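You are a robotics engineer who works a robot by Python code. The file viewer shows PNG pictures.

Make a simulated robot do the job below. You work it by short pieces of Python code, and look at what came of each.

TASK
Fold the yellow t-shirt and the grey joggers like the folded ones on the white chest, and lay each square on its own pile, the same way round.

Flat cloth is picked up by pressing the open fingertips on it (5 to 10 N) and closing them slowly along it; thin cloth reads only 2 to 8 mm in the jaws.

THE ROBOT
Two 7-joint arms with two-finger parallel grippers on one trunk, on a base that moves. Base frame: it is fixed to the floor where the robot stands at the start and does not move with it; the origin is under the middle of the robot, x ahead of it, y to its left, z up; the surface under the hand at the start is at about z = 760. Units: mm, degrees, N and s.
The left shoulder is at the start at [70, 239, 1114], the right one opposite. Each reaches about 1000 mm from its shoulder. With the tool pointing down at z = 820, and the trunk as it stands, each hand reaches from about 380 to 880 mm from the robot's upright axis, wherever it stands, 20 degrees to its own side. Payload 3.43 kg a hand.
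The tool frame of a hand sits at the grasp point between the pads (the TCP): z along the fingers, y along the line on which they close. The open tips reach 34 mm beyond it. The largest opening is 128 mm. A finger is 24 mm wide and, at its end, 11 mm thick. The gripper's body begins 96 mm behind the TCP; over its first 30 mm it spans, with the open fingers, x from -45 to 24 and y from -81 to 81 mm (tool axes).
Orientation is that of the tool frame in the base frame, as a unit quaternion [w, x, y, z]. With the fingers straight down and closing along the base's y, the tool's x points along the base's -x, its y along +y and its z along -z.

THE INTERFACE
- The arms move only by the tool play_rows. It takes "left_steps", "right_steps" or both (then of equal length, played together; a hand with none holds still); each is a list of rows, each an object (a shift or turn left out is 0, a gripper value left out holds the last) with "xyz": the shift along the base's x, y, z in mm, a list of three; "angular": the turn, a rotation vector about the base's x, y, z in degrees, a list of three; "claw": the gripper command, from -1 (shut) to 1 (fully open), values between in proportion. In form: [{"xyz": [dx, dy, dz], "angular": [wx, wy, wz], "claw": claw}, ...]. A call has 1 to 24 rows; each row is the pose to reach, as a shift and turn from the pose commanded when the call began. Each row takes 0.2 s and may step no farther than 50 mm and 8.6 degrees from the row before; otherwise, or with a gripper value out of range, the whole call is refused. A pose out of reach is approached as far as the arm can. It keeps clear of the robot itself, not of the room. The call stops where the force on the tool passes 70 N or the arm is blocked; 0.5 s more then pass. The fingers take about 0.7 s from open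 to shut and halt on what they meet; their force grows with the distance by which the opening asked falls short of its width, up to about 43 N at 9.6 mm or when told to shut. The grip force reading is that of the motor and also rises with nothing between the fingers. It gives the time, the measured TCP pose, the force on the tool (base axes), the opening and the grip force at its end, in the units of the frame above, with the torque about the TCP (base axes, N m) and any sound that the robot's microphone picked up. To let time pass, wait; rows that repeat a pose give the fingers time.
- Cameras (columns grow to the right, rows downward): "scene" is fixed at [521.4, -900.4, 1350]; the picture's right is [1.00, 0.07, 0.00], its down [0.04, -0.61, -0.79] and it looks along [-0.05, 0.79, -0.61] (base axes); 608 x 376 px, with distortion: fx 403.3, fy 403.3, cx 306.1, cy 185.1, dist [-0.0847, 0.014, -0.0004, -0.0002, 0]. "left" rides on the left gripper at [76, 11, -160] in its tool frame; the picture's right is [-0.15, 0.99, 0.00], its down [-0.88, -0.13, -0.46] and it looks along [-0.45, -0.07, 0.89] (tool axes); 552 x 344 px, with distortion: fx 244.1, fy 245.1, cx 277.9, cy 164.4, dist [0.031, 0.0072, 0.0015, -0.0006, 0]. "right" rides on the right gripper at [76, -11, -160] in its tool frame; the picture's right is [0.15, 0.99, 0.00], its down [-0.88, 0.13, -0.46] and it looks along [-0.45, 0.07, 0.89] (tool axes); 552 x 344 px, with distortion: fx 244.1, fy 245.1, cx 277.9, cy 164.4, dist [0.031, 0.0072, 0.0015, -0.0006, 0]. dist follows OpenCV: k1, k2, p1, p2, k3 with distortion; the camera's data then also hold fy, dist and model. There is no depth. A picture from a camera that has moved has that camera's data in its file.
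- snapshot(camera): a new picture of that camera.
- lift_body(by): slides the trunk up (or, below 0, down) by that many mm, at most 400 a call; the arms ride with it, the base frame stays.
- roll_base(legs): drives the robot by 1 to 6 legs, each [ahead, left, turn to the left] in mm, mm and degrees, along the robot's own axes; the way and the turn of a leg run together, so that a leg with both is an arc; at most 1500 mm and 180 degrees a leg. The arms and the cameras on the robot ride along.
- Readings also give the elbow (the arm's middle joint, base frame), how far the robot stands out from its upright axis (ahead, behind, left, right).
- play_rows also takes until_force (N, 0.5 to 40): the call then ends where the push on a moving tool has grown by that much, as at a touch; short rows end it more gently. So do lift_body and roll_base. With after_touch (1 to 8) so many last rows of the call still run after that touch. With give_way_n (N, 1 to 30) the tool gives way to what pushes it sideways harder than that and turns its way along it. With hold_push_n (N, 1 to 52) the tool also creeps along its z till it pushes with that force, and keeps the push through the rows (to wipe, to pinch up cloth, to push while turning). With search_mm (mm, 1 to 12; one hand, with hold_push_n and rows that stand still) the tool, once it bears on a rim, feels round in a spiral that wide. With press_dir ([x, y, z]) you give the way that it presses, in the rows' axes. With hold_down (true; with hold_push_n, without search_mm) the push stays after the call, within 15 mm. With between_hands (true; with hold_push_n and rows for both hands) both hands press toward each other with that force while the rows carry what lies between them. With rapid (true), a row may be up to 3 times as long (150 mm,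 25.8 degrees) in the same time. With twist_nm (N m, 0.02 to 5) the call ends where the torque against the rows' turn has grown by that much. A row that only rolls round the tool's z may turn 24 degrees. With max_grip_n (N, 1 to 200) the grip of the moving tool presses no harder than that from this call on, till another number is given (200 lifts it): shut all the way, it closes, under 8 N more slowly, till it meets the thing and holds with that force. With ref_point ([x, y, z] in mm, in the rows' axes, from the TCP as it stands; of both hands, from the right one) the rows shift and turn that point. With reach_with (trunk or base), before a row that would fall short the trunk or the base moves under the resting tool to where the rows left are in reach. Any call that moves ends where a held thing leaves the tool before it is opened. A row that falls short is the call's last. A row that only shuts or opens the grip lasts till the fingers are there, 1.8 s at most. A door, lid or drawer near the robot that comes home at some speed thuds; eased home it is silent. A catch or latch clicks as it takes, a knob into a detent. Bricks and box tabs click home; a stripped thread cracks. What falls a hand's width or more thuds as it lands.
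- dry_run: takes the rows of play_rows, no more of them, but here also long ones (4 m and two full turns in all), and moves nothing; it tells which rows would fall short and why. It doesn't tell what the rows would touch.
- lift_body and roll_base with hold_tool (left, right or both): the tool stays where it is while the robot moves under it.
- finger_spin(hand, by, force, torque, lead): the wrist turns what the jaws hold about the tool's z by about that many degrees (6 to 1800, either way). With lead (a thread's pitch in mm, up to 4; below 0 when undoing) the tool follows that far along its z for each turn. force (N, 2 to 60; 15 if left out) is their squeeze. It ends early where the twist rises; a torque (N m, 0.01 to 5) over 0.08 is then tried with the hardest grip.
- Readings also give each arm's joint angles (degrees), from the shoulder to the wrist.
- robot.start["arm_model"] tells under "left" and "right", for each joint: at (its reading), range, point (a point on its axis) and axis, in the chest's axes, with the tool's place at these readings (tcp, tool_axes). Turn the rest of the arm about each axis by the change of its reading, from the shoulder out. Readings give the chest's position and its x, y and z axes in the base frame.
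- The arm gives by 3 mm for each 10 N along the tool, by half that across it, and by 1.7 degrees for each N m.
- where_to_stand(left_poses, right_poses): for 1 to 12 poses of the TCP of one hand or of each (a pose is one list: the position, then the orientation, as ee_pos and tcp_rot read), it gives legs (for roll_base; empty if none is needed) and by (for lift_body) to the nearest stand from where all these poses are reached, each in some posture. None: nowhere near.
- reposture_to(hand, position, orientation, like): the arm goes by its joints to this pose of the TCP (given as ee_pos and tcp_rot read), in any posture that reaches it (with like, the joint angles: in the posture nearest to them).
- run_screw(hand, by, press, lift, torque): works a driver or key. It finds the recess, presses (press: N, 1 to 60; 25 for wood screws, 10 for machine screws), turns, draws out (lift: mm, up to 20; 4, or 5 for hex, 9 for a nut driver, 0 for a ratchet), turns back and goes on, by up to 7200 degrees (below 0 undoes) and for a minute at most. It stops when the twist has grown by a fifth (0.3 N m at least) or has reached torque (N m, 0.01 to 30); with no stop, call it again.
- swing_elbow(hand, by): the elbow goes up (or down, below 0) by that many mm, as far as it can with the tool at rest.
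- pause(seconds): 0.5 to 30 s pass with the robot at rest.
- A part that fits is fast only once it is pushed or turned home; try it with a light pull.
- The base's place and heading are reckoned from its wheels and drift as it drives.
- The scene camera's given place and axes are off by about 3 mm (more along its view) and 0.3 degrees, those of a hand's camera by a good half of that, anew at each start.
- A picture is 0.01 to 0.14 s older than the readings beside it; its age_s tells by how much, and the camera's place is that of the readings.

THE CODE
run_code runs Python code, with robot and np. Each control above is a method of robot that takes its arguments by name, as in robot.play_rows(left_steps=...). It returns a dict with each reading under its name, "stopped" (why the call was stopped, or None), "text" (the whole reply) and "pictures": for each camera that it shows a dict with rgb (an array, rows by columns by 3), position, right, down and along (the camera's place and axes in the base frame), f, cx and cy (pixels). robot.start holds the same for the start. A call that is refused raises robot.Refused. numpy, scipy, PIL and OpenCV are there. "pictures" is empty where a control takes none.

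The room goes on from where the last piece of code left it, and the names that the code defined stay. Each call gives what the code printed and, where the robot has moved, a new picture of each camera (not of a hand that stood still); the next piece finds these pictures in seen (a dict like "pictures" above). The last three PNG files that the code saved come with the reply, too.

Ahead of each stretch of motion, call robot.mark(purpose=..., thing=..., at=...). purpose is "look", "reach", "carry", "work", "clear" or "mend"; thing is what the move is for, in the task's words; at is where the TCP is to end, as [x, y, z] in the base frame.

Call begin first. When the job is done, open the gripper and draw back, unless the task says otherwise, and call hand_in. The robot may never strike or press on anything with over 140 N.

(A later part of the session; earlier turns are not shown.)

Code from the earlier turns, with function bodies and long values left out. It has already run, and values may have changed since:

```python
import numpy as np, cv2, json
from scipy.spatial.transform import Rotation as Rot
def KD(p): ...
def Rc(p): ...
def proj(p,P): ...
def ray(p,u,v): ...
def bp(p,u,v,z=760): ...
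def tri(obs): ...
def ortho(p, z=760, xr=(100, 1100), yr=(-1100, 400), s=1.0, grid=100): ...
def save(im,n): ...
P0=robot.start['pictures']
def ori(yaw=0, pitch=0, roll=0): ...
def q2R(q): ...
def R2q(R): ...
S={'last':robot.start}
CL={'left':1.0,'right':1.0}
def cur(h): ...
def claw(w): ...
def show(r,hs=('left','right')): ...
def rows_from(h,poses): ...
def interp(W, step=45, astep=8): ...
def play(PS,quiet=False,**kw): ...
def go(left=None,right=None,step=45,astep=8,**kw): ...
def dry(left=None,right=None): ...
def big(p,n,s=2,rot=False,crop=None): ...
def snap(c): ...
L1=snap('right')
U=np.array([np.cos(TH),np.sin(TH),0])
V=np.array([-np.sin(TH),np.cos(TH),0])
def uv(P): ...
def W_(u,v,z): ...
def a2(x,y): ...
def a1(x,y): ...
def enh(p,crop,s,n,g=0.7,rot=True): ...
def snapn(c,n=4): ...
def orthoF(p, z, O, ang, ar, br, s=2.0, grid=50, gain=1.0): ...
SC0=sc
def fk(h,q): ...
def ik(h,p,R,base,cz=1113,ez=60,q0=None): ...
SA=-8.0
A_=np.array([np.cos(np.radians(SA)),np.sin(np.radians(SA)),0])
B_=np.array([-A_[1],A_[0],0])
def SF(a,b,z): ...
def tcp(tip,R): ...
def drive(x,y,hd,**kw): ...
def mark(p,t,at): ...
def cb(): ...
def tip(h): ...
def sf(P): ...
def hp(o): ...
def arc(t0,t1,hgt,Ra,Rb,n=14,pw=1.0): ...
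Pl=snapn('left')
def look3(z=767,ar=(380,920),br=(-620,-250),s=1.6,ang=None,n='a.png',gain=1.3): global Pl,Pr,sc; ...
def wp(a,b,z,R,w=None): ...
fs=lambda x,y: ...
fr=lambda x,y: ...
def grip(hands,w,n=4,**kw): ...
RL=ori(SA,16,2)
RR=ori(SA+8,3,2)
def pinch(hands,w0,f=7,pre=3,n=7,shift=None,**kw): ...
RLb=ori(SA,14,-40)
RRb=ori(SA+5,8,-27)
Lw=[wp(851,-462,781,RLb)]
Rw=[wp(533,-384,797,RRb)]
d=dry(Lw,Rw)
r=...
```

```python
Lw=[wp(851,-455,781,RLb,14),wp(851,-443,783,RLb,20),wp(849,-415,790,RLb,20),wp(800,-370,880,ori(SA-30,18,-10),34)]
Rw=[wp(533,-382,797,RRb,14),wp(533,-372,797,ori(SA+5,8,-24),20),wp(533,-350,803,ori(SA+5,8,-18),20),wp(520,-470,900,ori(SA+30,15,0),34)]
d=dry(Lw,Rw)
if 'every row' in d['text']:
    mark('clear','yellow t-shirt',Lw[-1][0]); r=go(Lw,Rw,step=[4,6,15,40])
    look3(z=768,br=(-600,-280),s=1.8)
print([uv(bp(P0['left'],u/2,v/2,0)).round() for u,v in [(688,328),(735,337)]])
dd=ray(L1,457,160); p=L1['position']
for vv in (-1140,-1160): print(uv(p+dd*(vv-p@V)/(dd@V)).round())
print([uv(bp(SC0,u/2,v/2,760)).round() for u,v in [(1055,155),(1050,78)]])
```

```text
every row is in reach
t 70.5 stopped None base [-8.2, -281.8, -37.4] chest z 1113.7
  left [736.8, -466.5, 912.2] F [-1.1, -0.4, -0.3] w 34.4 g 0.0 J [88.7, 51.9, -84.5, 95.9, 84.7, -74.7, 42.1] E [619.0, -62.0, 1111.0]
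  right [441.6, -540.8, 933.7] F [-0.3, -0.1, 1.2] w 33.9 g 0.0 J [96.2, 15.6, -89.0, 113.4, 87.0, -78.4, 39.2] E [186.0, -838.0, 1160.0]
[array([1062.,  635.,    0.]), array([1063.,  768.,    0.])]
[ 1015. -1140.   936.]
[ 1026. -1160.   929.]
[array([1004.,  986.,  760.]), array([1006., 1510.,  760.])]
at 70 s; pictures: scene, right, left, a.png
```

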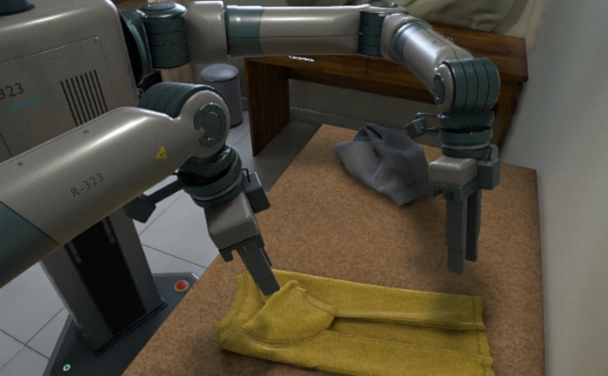

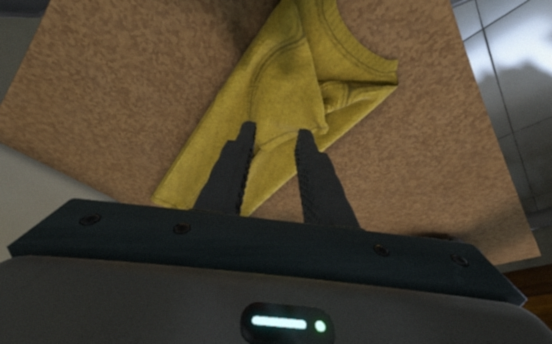

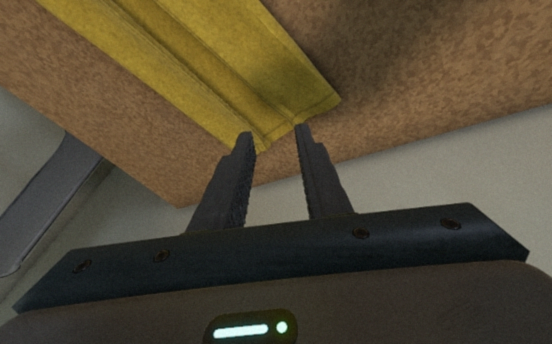

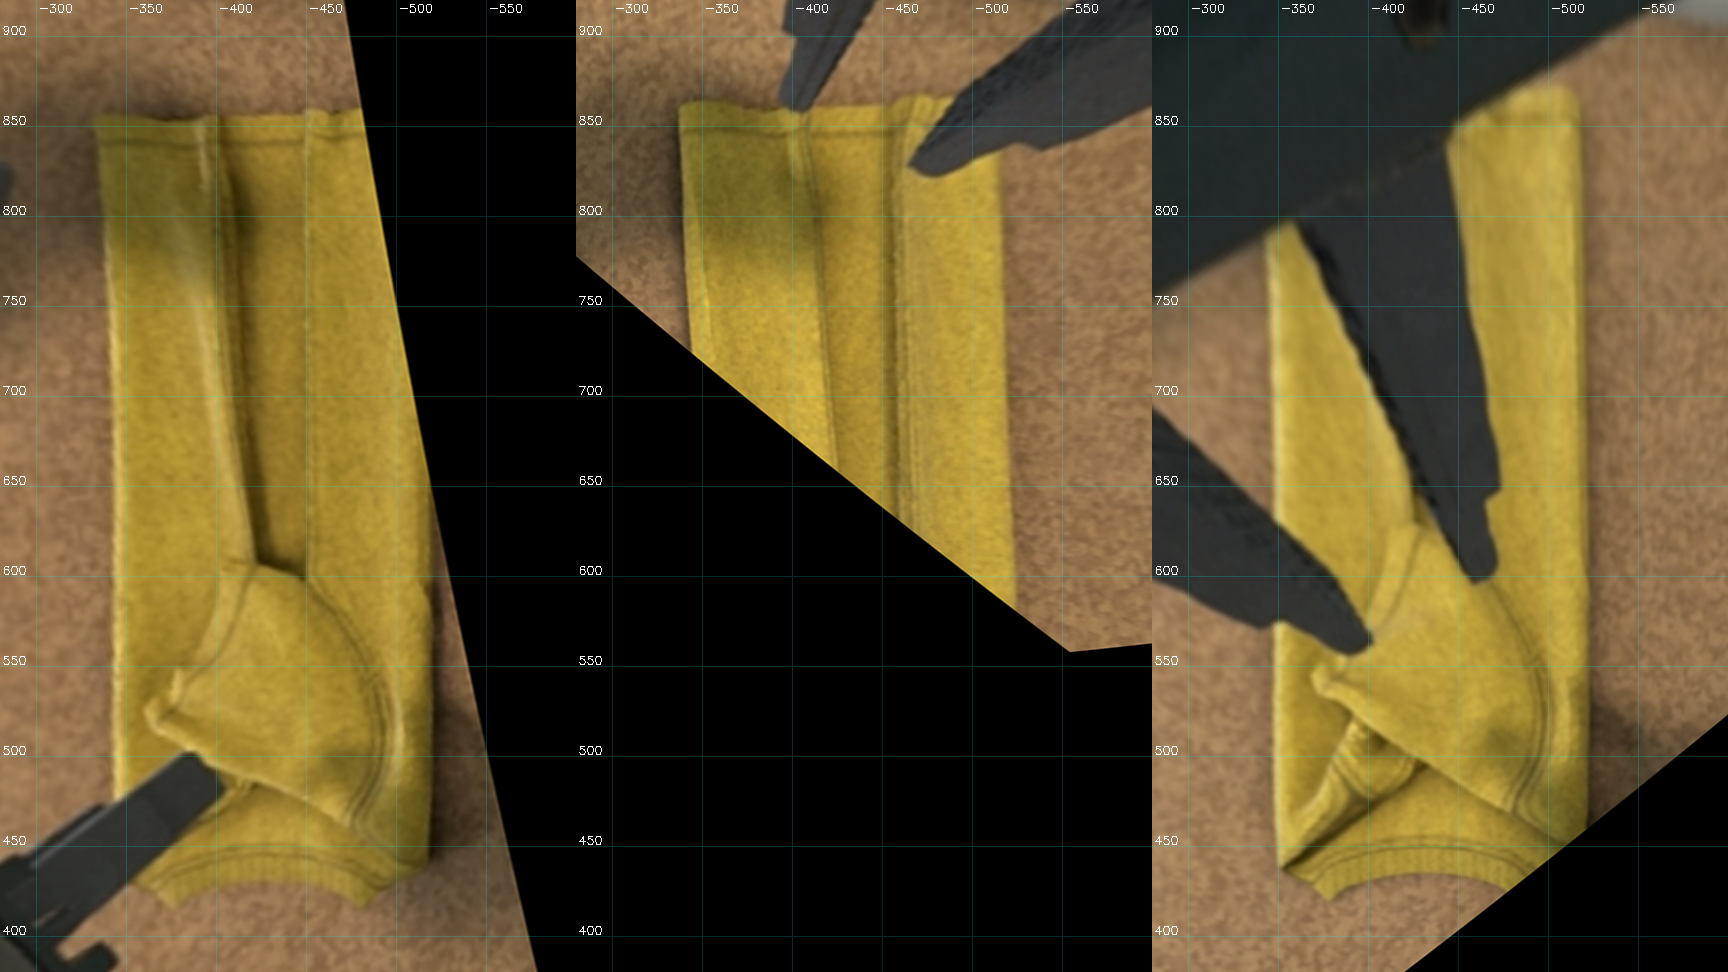

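```python
p,R=cur('left')
for u,v in [(15,305),(550,252),(520,215)]:
    o=R.inv().apply(Pl['position']-p); dd=R.inv().apply(ray(Pl,u,v)); print((o+dd*(24-o[0])/dd[0]).round())
def rotb(R,deg,ax=None): return Rot.from_rotvec((B_ if ax is None else ax)*np.radians(deg))*R
def bodypts(t,R):
    P=[[x,y,z] for x in(-45,24) for y in(-81,81) for z in(-96,-170)]+[[-85,y,z] for y in(-30,30) for z in(-140,-190)]
    return t+R.apply(P)
RL=ori(SA-70,18); RR=ori(SA+68,20)
for hd in (-20,-14):
  for uu in (90,105):
    base=list(W_(uu+5,-275,0)[:2])+[hd]; print(hd,uu)
    for h,t,R in [('left',SF(850,-360,764),RL),('right',SF(850,-490,764),RR),('left',SF(450,-367,795),rotb(RL,-20)),('right',SF(450,-497,795),rotb(RR,-20))]:
        q,e,pts=ik(h,tcp(t,R),R,base,ez=0); print(' ',h,q.round(),round(e,1),'wrist',uv(pts[5]).round(),'maxu',(bodypts(tcp(t,R),R)@U).max().round())
```

```text
[  24.  -64. -117.]
[  24.   65. -118.]
[  24.   69. -106.]
-20 90
  left [  92.   17. -113.   56.  112.  -56.  -25.] 0.0 wrist [ 861. -112. 1021.] maxu 975.0
  right [ 81.  -5. -62.   9.  79. -78. -69.] 0.9 wrist [ 913. -402. 1018.] maxu 1010.0
  left [  92.   15. -112.  144.   45.  -88.   74.] 9.1 wrist [ 394. -223. 1026.] maxu 534.0
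  right [  91.   52. -113.  144.   45.  -55.   22.] 12.6 wrist [ 455. -506. 1020.] maxu 569.0
-20 105
  left [  91.   19. -111.   61.  108.  -56.  -21.] 0.0 wrist [ 861. -112. 1021.] maxu 975.0
  right [  93.    0. -139.   32.  155.  -60.  -67.] 0.0 wrist [ 914. -402. 1018.] maxu 1010.0
  left [  92.   12. -112.  144.   47.  -88.   76.] 18.7 wrist [ 402. -231. 1025.] maxu 534.0
  right [  90.   52. -112.  144.   46.  -55.   21.] 24.6 wrist [ 470. -508. 1018.] maxu 569.0
-14 90
  left [  92.    5. -119.   44.  123.  -57.  -33.] 0.0 wrist [ 861. -112. 1021.] maxu 975.0
  right [  92.   11. -126.   39.  139.  -60.  -60.] 0.0 wrist [ 914. -402. 1018.] maxu 1010.0
  left [  91.   11. -110.  142.   45.  -86.   70.] 0.0 wrist [ 386. -216. 1027.] maxu 534.0
  right [  89.   60. -111.  144.   48.  -54.   18.] 32.2 wrist [ 479. -510. 1016.] maxu 569.0
-14 105
  left [  92.    8. -115.   51.  116.  -56.  -28.] 0.0 wrist [ 861. -112. 1021.] maxu 975.0
  right [  92.   16. -118.   47.  128.  -59.  -54.] 0.0 wrist [ 914. -402. 1018.] maxu 1010.0
  left [  91.    9. -111.  144.   45.  -87.   73.] 0.0 wrist [ 386. -216. 1027.] maxu 534.0
  right [  87.   61. -109.  144.   49.  -54.   16.] 44.1 wrist [ 493. -512. 1014.] maxu 569.0
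at 70 s; pictures: none, as the robot has not moved
```

```python
mark('reach','yellow t-shirt hem',wp(850,-360,790,RL)[0])
b=W_(92,-272,0); r=drive(b[0],b[1],-16,hold_tool='both')
Lw=[wp(800,-350,850,RL,38),wp(846,-358,795,RL,38)]; Rw=[wp(740,-520,860,RR,38),wp(846,-492,795,RR,38)]
d=dry(Lw+[wp(849,-358,763,RL)],Rw+[wp(851,-492,763,RR)])
if 'every row' in d['text'] and not r['stopped']:
    r=go(Lw,Rw,step=[40,25])
    look3(z=766,ar=(700,920),br=(-560,-300),s=2.3)
```

```text
t 74.2 stopped None base [-1.2, -287.4, -16.2] chest z 1113.6
  left [735.6, -465.4, 912.1] F [0.0, -0.4, -0.3] w 34.4 g 0.1 J [89.5, 20.2, -85.3, 75.7, 87.1, -73.6, 31.9] E [561.0, -79.0, 1113.0]
  right [442.1, -540.3, 933.4] F [0.1, -0.5, 1.2] w 33.9 g 0.1 J [97.5, 40.6, -89.8, 131.0, 85.7, -81.1, 53.1] E [261.0, -877.0, 1159.0]
every row is in reach
t 78.0 stopped None base [-1.2, -287.4, -16.2] chest z 1114.3
  left [786.6, -460.2, 827.0] F [0.3, 0.3, -0.6] w 37.5 g 0.0 J [83.3, 14.4, -85.4, 55.8, 89.6, -71.7, -22.2] E [557.0, -122.0, 1068.0]
  right [763.9, -612.9, 826.4] F [-1.0, 0.1, 1.1] w 37.0 g 0.1 J [83.5, 14.6, -85.0, 44.2, 98.1, -73.9, -49.2] E [383.0, -728.0, 1069.0]
at 78 s; pictures: scene, right, left, a.png
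```

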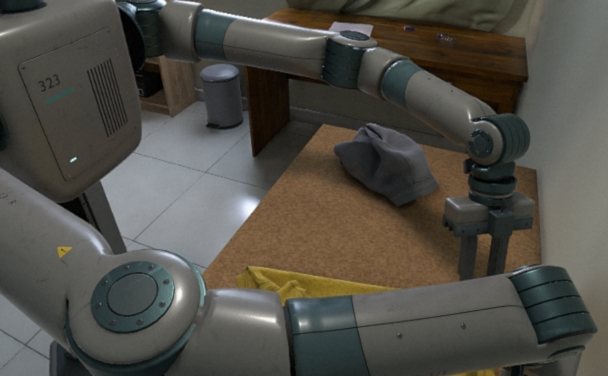

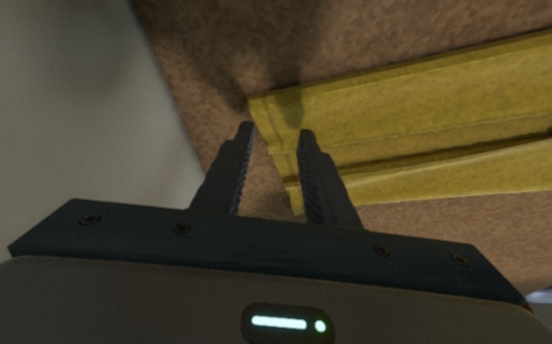

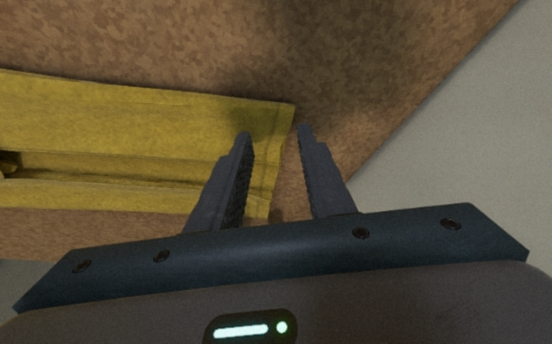

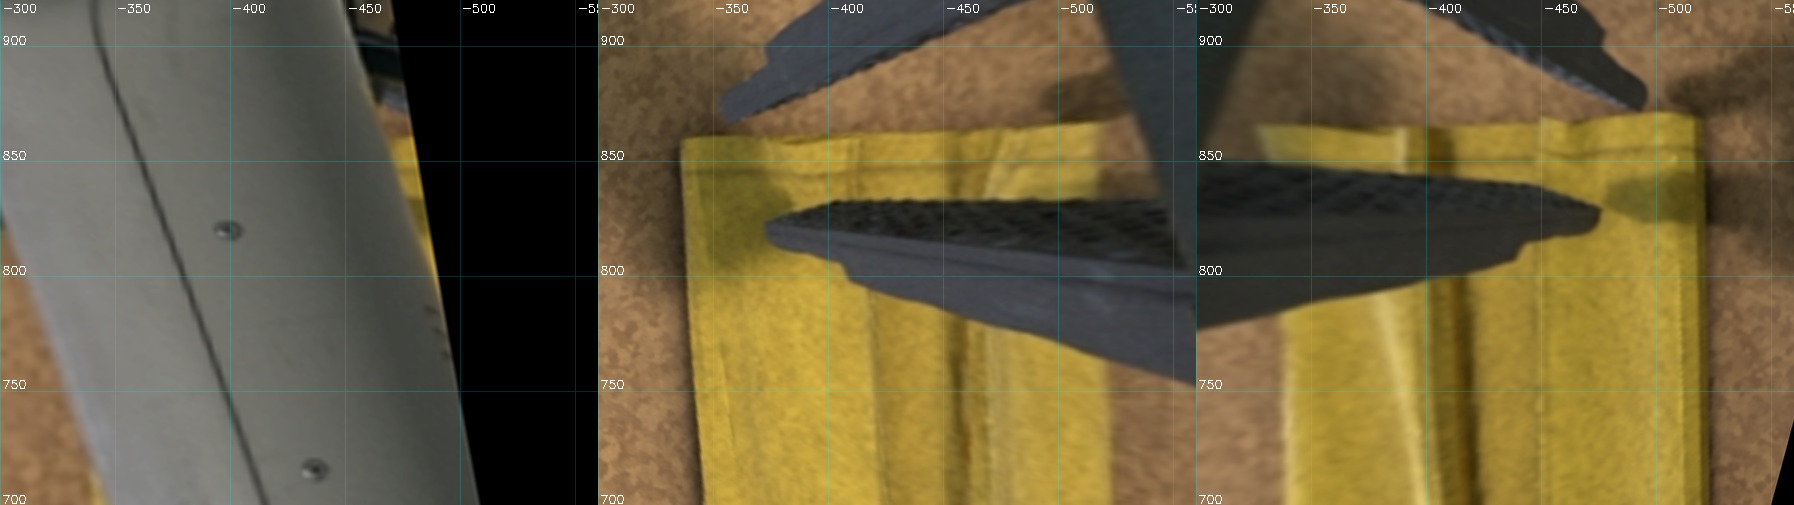

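```python
RL=ori(SA-72,16,-3); RR=ori(SA+70,18,2)
mark('reach','yellow t-shirt hem',wp(849,-360,764,RL)[0])
r=go([wp(848,-360,771,RL)],[wp(855,-495,771,RR)],step=8,until_force=6)
if not r['stopped']:
    r=pinch(('left','right'),38,n=6,shift={'left':-A_*14,'right':-A_*14}); print(sf(tip('left')),sf(tip('right')))
    look3(z=766,ar=(700,920),br=(-560,-300),s=2.3)
else: print(r['text'])
```

```text
t 80.7 stopped None base [-1.2, -287.4, -16.2] chest z 1114.3
  left [789.4, -465.5, 803.4] F [0.4, 0.1, -0.1] w 37.5 g 0.0 J [81.7, 10.0, -84.6, 46.0, 91.6, -74.3, -30.4] E [551.0, -154.0, 1056.0]
  right [772.8, -619.4, 803.7] F [-0.4, 0.1, 1.2] w 37.0 g 0.1 J [82.6, 7.6, -84.3, 28.3, 98.7, -77.6, -59.8] E [403.0, -680.0, 1063.0]
t 83.0 stopped None base [-1.1, -287.4, -16.2] chest z 1114.4
  left [777.2, -464.4, 798.8] F [4.8, -2.3, 7.4] w 3.9 g 34.9 J [80.9, 12.1, -84.6, 51.5, 90.2, -73.3, -27.0] E [553.0, -138.0, 1051.0]
  right [759.5, -617.3, 799.2] F [2.7, 0.6, 6.8] w 2.5 g 38.6 J [81.6, 12.1, -84.4, 38.2, 97.6, -75.9, -54.5] E [390.0, -711.0, 1056.0]
[ 835.8 -361.3  766.2] [ 840.8 -495.3  766.9]
at 83 s; pictures: scene, right, left, a.png
```

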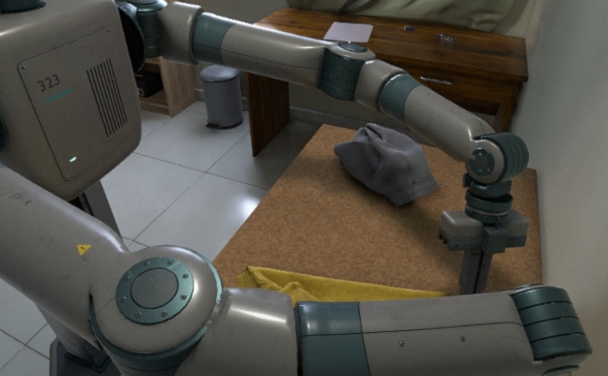

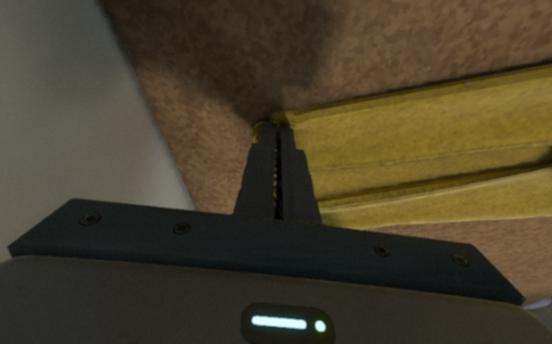

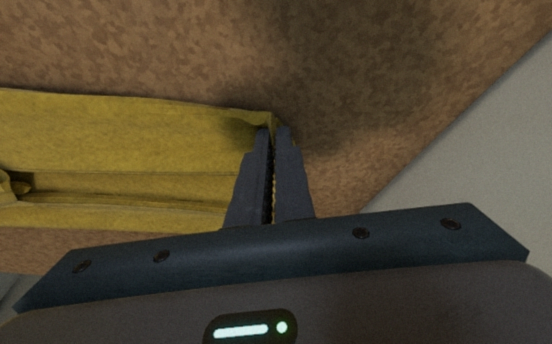

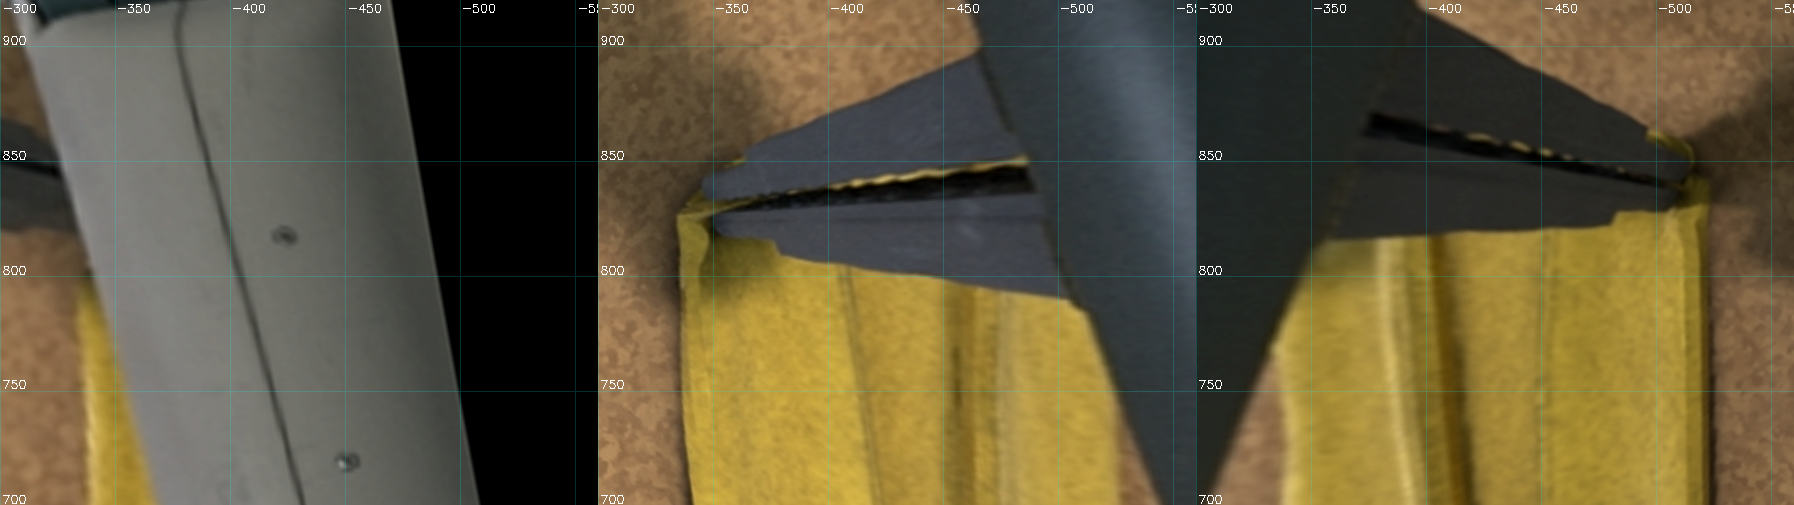

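```python
RLe=rotb(RL,-18); RRe=rotb(RR,-12)
LA=arc(tip('left'),SF(474,-365,806),140,RL,RLe,n=20); RA=arc(tip('right'),SF(474,-500,806),142,RR,RRe,n=20)
d=dry(LA,RA)
if 'every row' in d['text']:
    mark('work','yellow t-shirt',LA[-1][0]); r=play({'left':LA[:9],'right':RA[:9]})
    sc=snapn('scene');Pl=snapn('left');Pr=snapn('right')
    big(Pl,'a.png',3,crop=(0,0,552,230)); big(Pr,'b.png',3,crop=(0,0,552,230))
```

```text
every row is in reach
t 86.2 stopped None base [-1.2, -287.4, -16.2] chest z 1111.3
  left [619.5, -442.9, 949.0] F [0.4, -0.2, -0.3] w 3.9 g 34.8 J [92.3, 25.8, -83.3, 100.5, 85.9, -80.0, 9.7] E [559.0, -37.0, 1132.0]
  right [602.9, -597.0, 952.0] F [-0.6, 0.4, 1.4] w 2.5 g 38.2 J [92.3, 36.9, -83.3, 94.9, 96.8, -78.6, -21.0] E [284.0, -861.0, 1130.0]
at 86 s; pictures: scene, right, left, a.png, b.png
```

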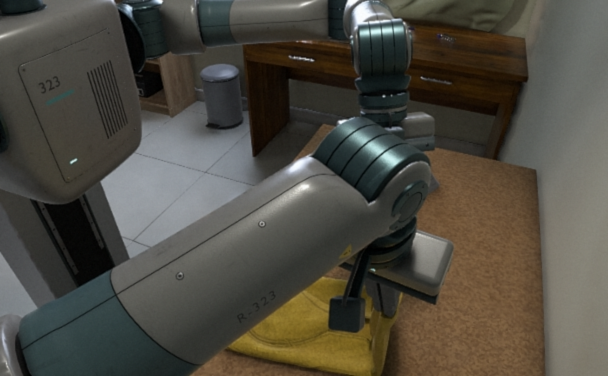

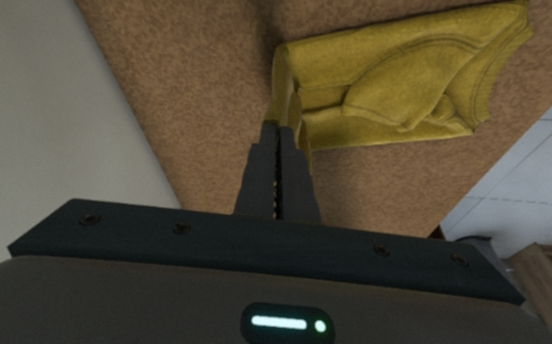

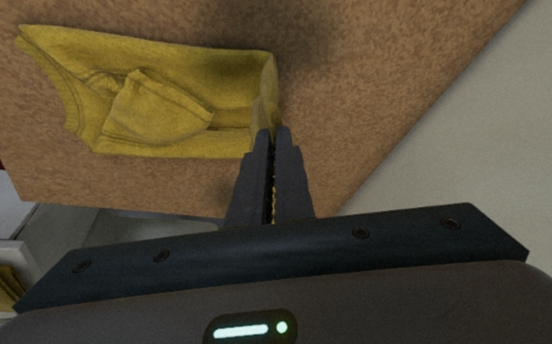

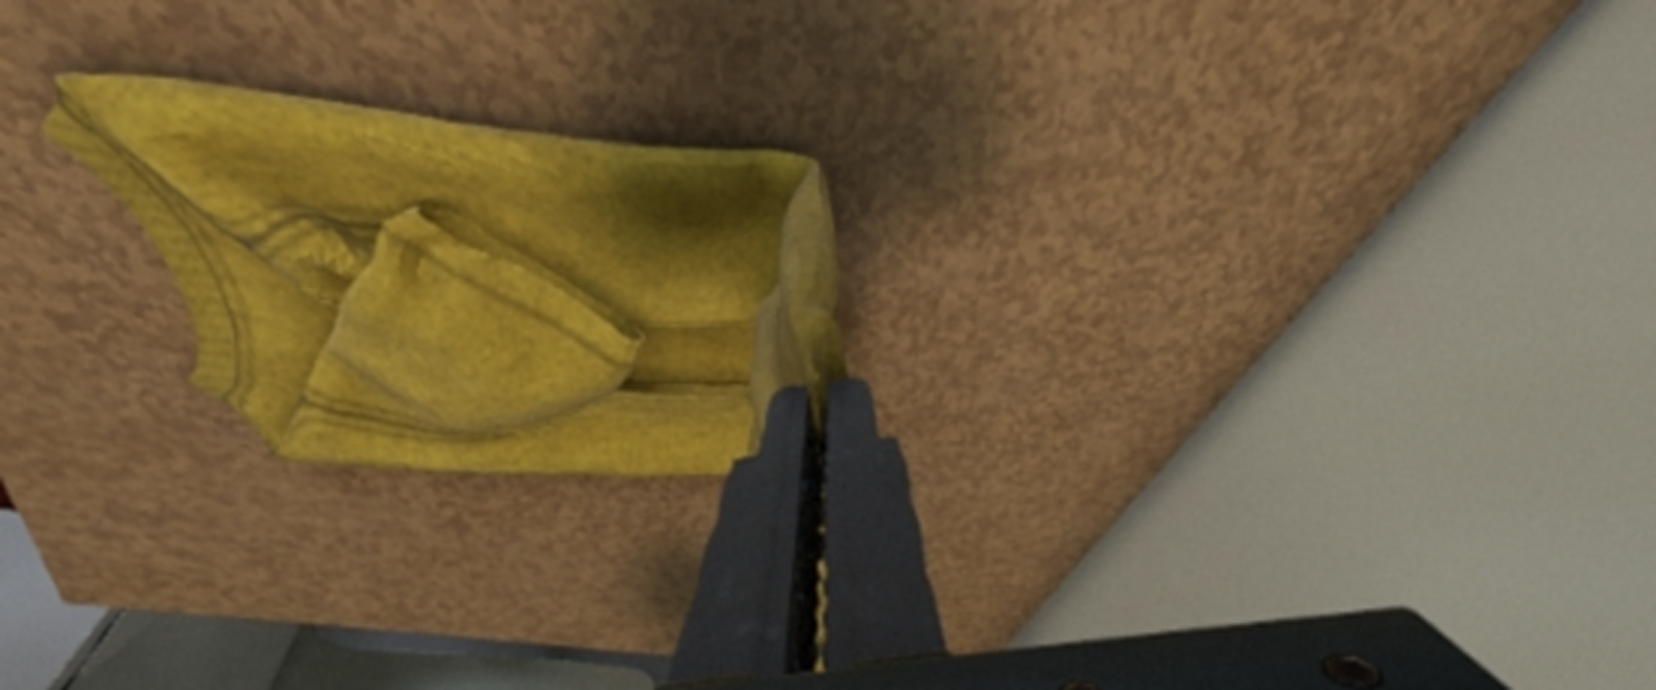

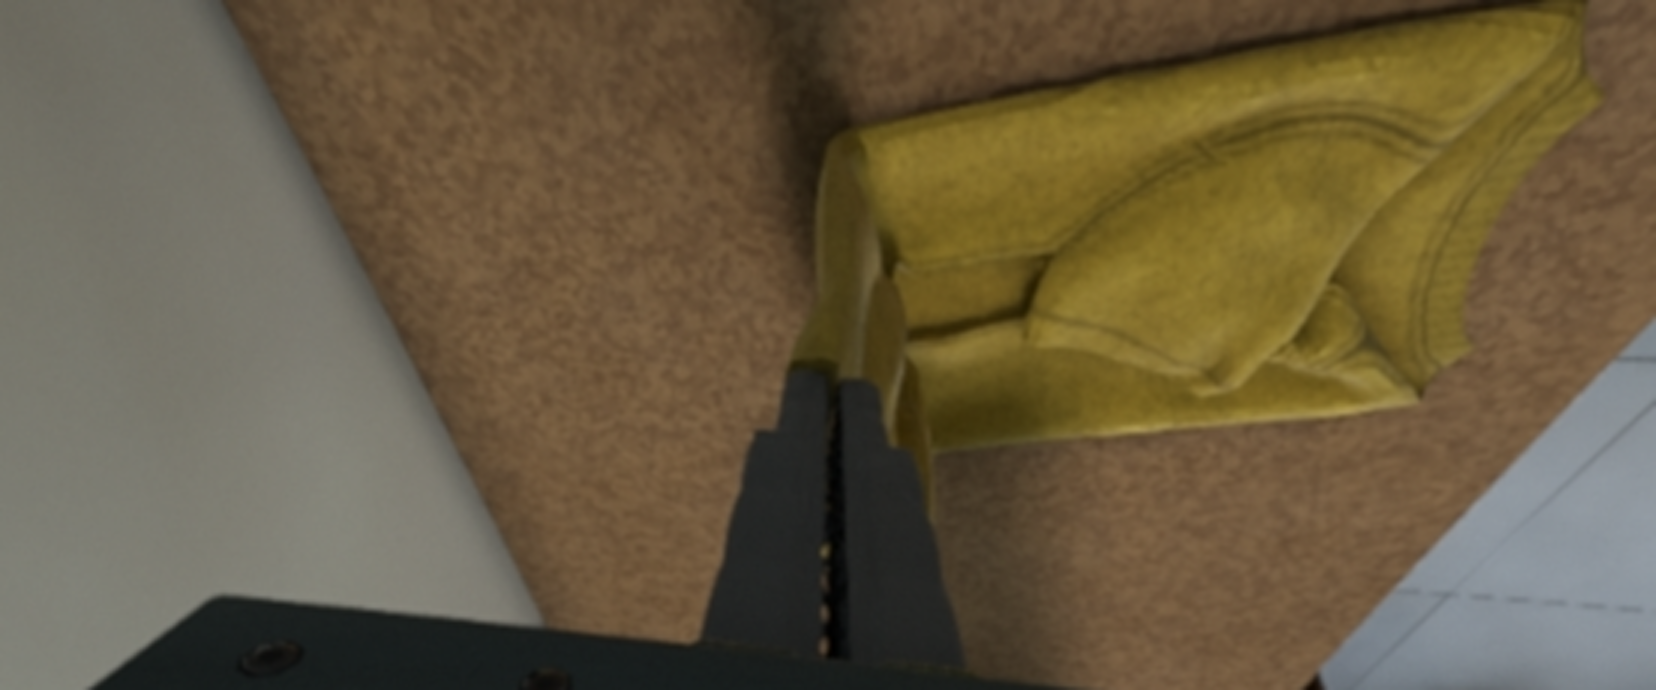

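```python
r=play({'left':LA[9:],'right':RA[9:]})
look3(z=768,ar=(370,720),br=(-570,-290),s=2.2)
```

```text
t 89.7 stopped None base [-1.2, -287.4, -16.2] chest z 1113.6
  left [408.7, -416.6, 836.9] F [-0.5, -0.9, -0.5] w 3.9 g 34.5 J [83.4, 19.3, -96.5, 139.3, 53.9, -88.8, 54.0] E [558.0, -85.0, 1063.0]
  right [390.2, -570.7, 837.4] F [-0.5, 0.1, 1.7] w 2.5 g 38.9 J [78.3, 55.5, -88.2, 140.3, 67.8, -69.2, 6.5] E [162.0, -933.0, 1060.0]
at 90 s; pictures: scene, right, left, a.png
```

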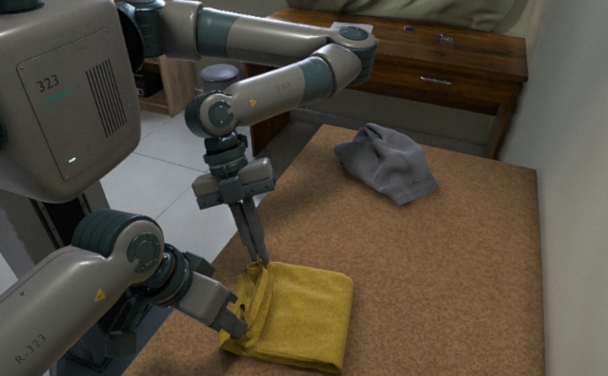

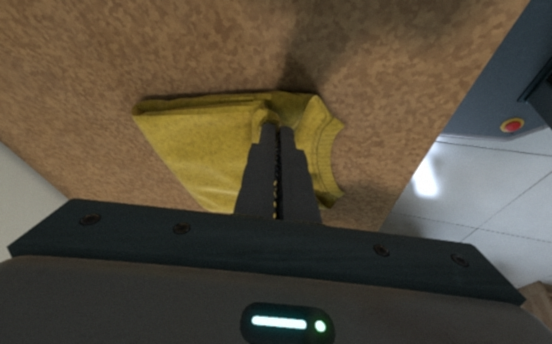

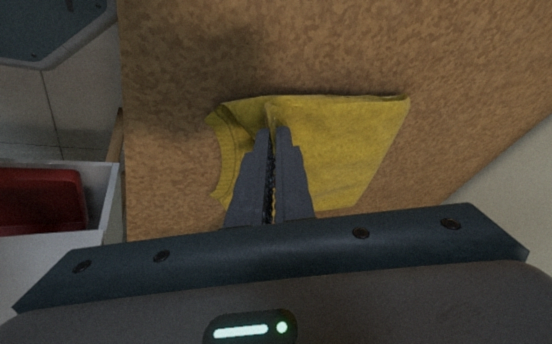

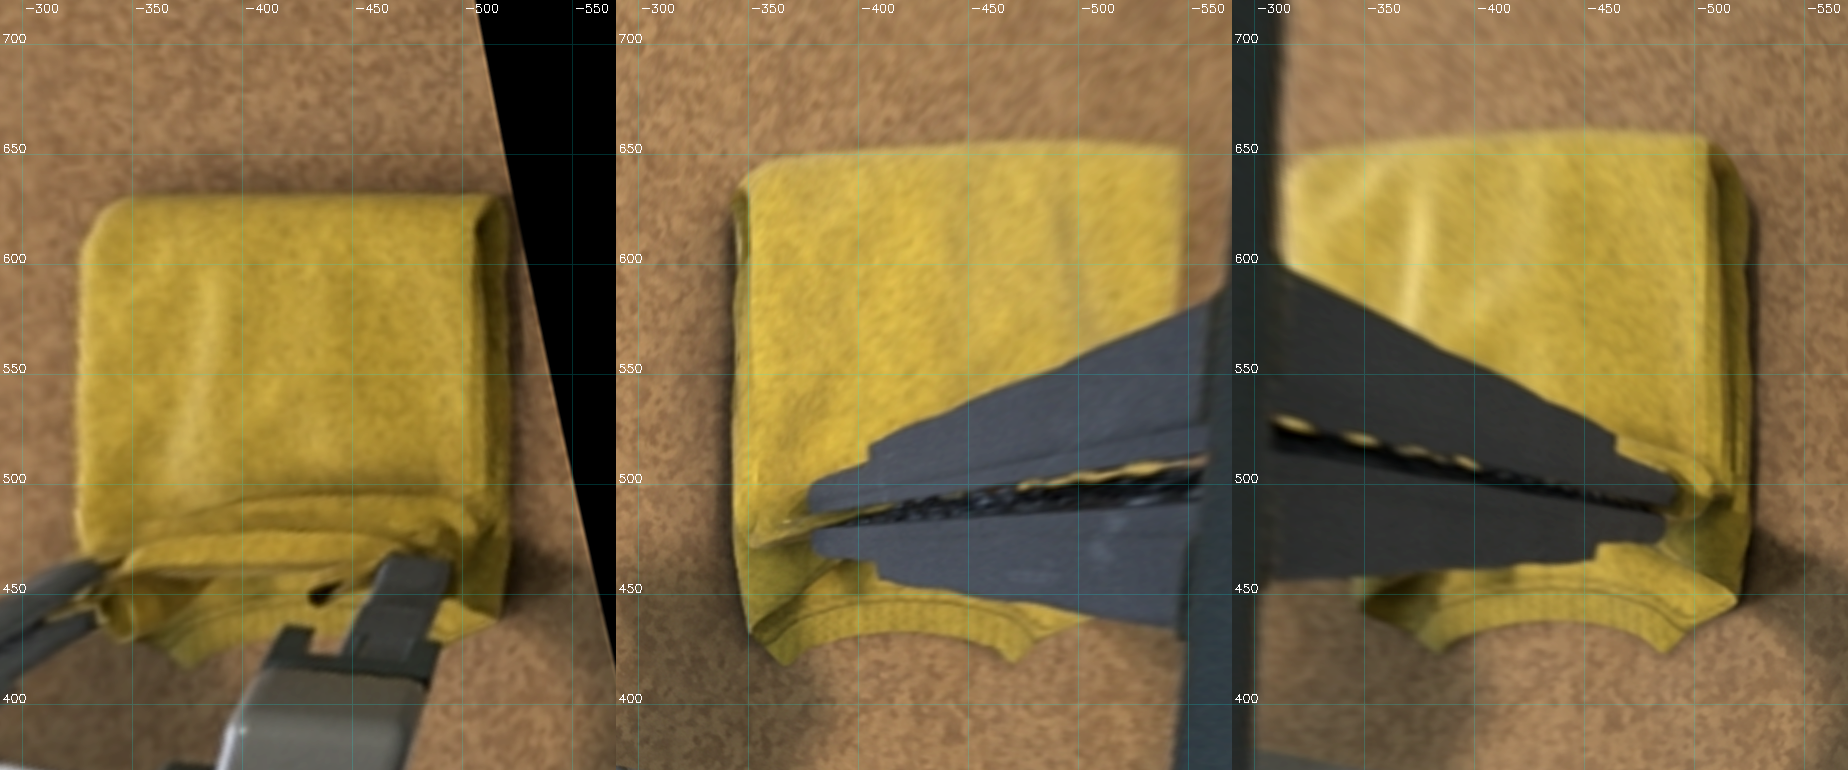

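```python
Lw=[wp(462,-365,793,rotb(RL,-18)),wp(460,-365,790,rotb(RL,-18),16),wp(445,-365,785,rotb(RL,-14),22),wp(408,-365,781,rotb(RL,-6),22),wp(405,-362,825,rotb(RL,0),44)]
Rw=[wp(462,-500,793,rotb(RR,-10)),wp(460,-500,790,rotb(RR,-10),16),wp(445,-500,785,rotb(RR,-6),22),wp(408,-500,781,rotb(RR,2),22),wp(405,-503,825,rotb(RR,3),44)]
d=dry(Lw,Rw)
if 'every row' in d['text']:
    mark('clear','yellow t-shirt',Lw[-1][0]); r=go(Lw,Rw,step=[9,2,8,13,22])
    look3(z=770,ar=(370,720),br=(-570,-290),s=2.2); enh(sc,(200,240,380,376),7,'b.png',g=1,rot=False)
```

```text
every row is in reach
t 92.8 stopped None base [-1.2, -287.4, -16.2] chest z 1113.3
  left [350.6, -405.4, 857.6] F [0.4, -0.1, -0.5] w 44.2 g 0.1 J [83.0, 21.0, -88.9, 139.7, 72.7, -82.1, 54.5] E [559.0, -72.0, 1064.0]
  right [328.3, -564.4, 857.6] F [-0.2, 0.6, 0.6] w 43.7 g 0.1 J [82.9, 56.0, -87.6, 142.0, 86.5, -73.9, 8.1] E [162.0, -936.0, 1082.0]
at 93 s; pictures: scene, right, left, a.png, b.png
```

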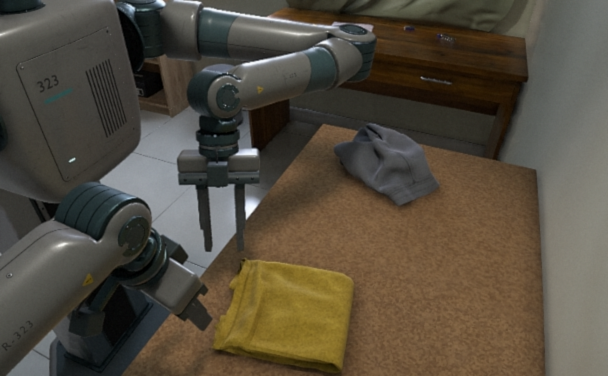

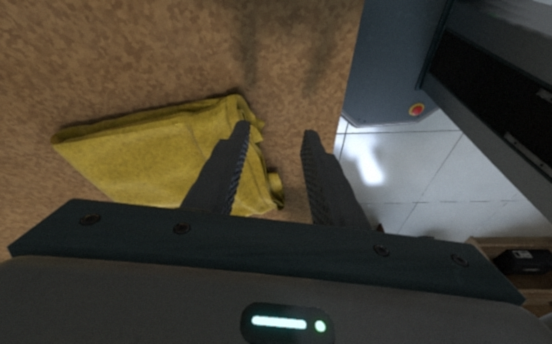

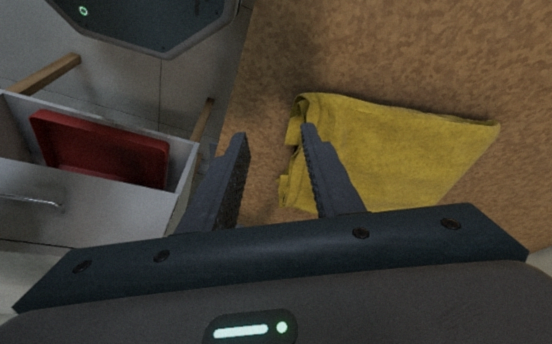

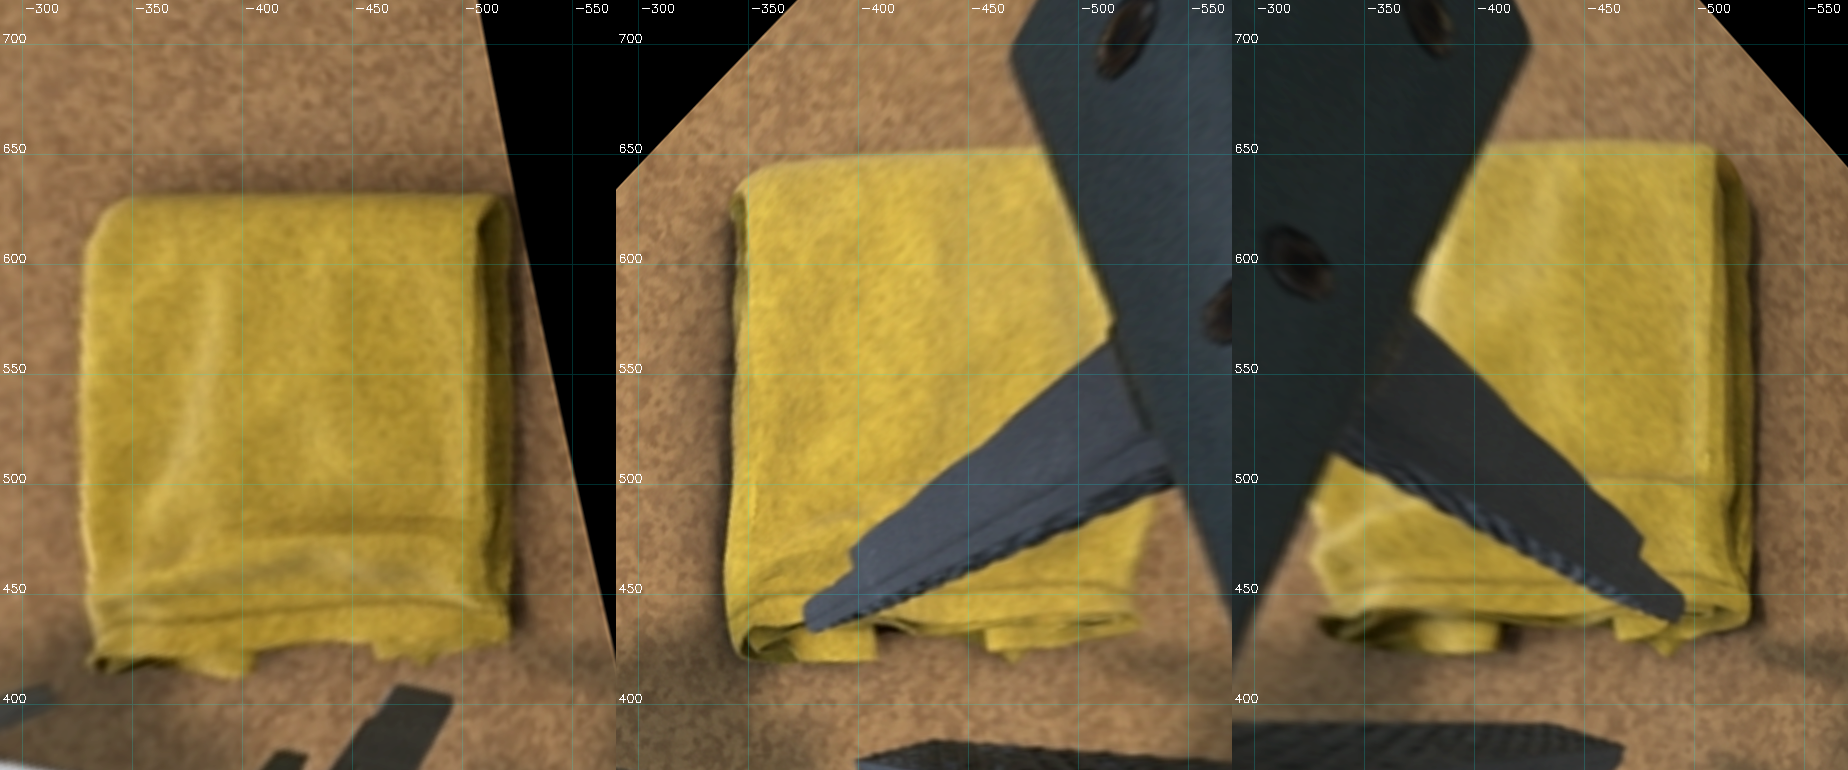

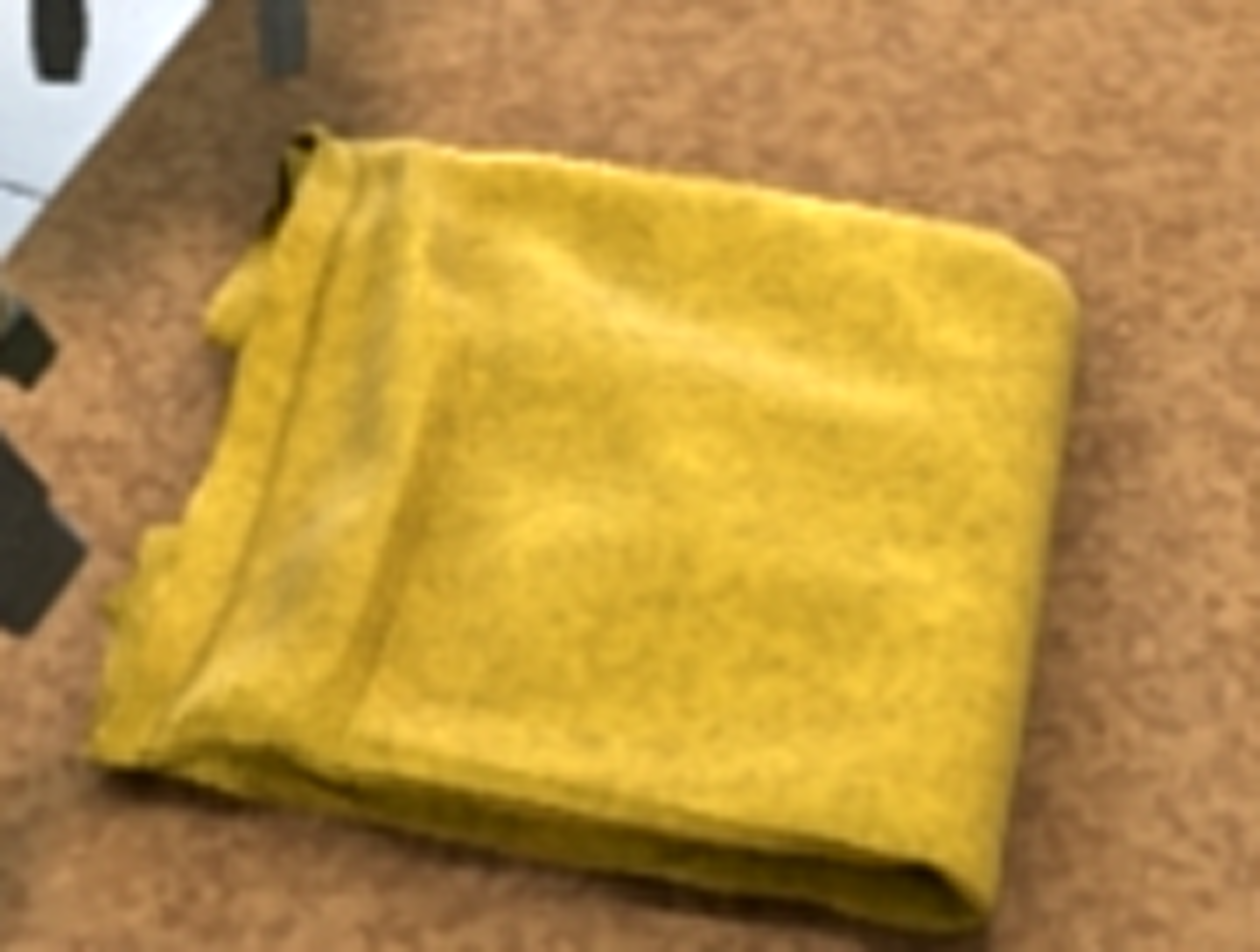

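```python
RL=ori(SA-85,14,-4); RR=ori(SA+85,14,4)
Lw=[wp(590,-365,825,RL,44),wp(622,-365,800,RL,44)]; Rw=[wp(590,-499,825,RR,44),wp(624,-499,800,RR,44)]
d=dry(Lw+[wp(622,-365,766,RL)],Rw+[wp(624,-499,766,RR)])
if 'every row' in d['text']:
    mark('reach','yellow t-shirt',wp(622,-365,768,RL)[0]); r=go(Lw,Rw,step=[38,20])
    look3(z=773,ar=(500,720),br=(-570,-290),s=2.2)
```

```text
every row is in reach
t 95.0 stopped None base [-1.2, -287.4, -16.2] chest z 1113.5
  left [568.3, -439.7, 833.0] F [1.0, 0.6, -0.7] w 44.2 g 0.0 J [83.3, 24.6, -88.2, 99.8, 88.4, -76.5, -3.2] E [558.0, -46.0, 1068.0]
  right [549.6, -589.0, 832.6] F [-0.6, 0.5, 1.0] w 43.7 g 0.0 J [83.8, 36.5, -88.3, 96.7, 95.8, -79.0, -34.5] E [285.0, -858.0, 1075.0]
at 95 s; pictures: scene, right, left, a.png
```

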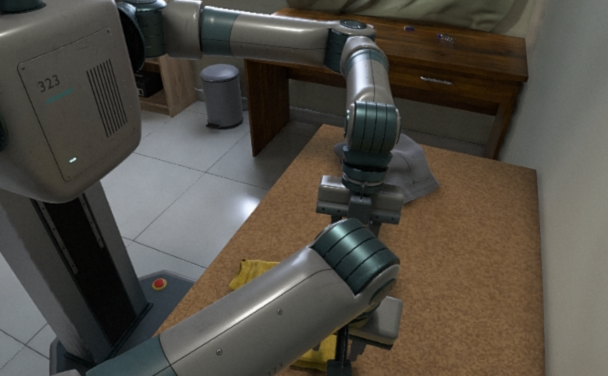

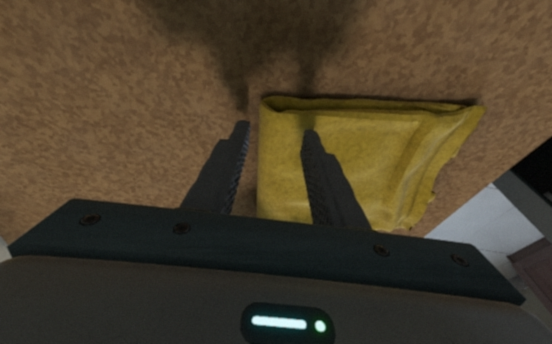

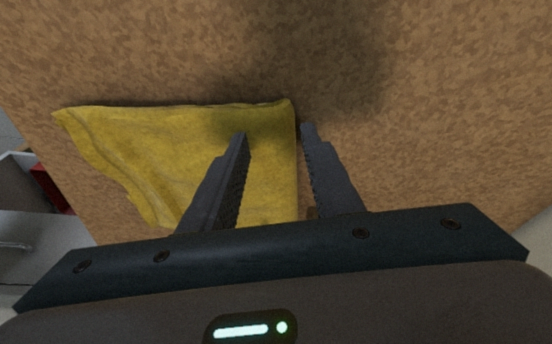

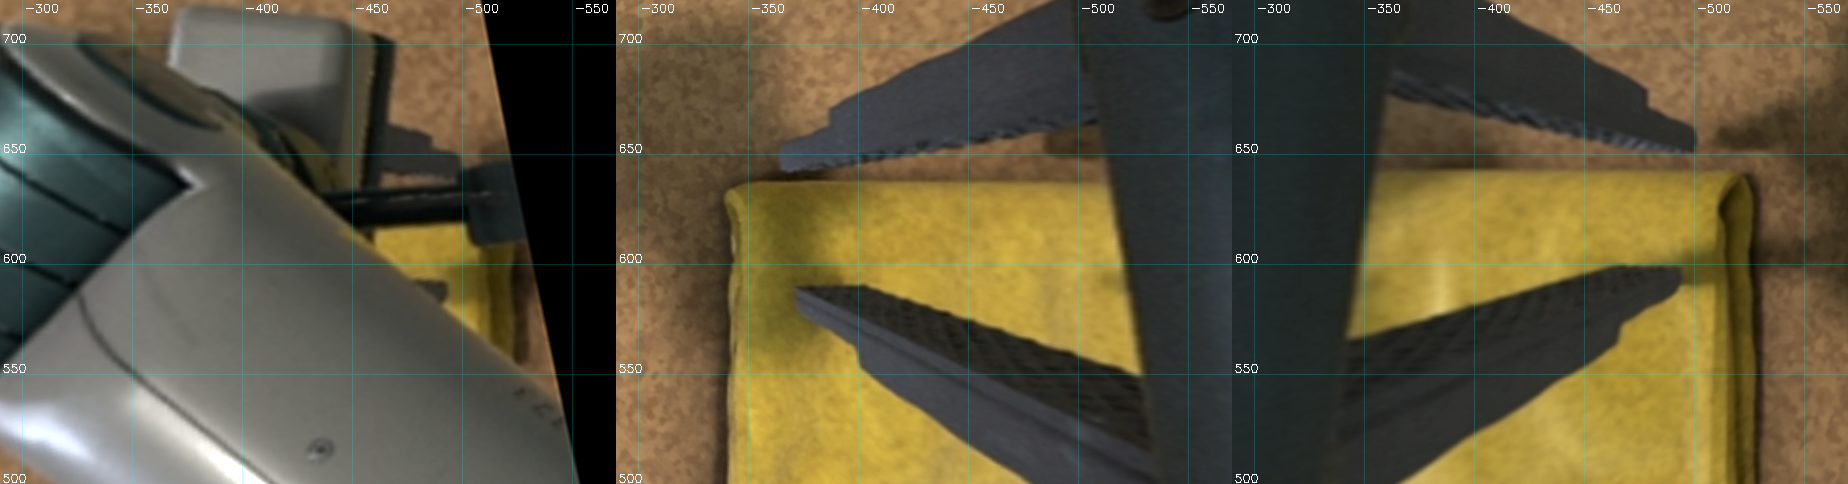

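```python
r=go([wp(622,-366,772,RL)],[wp(627,-499,772,RR)],step=12)
if not r['stopped']:
    r=pinch(('left','right'),44,f=6,n=6,shift={'left':-A_*15,'right':-A_*15}); print(sf(tip('left')),sf(tip('right')))
    look3(z=773,ar=(380,700),br=(-570,-290),s=2.2)
```

```text
t 96.0 stopped None base [-1.2, -287.4, -16.2] chest z 1113.5
  left [568.3, -440.5, 804.5] F [0.6, -0.1, 1.2] w 44.2 g 0.2 J [80.8, 24.5, -89.2, 99.4, 85.5, -74.5, -3.5] E [555.0, -46.0, 1050.0]
  right [551.9, -590.0, 804.9] F [-0.7, 0.4, 1.3] w 43.7 g 0.3 J [81.4, 36.1, -88.8, 95.5, 93.9, -77.3, -35.5] E [285.0, -856.0, 1060.0]
t 98.6 stopped None base [-1.1, -287.4, -16.2] chest z 1113.5
  left [554.8, -439.0, 802.7] F [5.1, -1.4, 5.0] w 8.4 g 7.3 J [80.5, 24.9, -89.4, 102.3, 83.9, -74.3, -0.8] E [555.0, -43.0, 1048.0]
  right [538.3, -588.0, 801.8] F [1.6, -0.2, 5.4] w 6.7 g 27.7 J [80.8, 37.4, -88.8, 98.5, 93.0, -76.8, -33.8] E [277.9, -862.0, 1057.0]
[ 609.3 -366.   769.8] [ 613.3 -498.9  768.9]
at 99 s; pictures: scene, right, left, a.png
```

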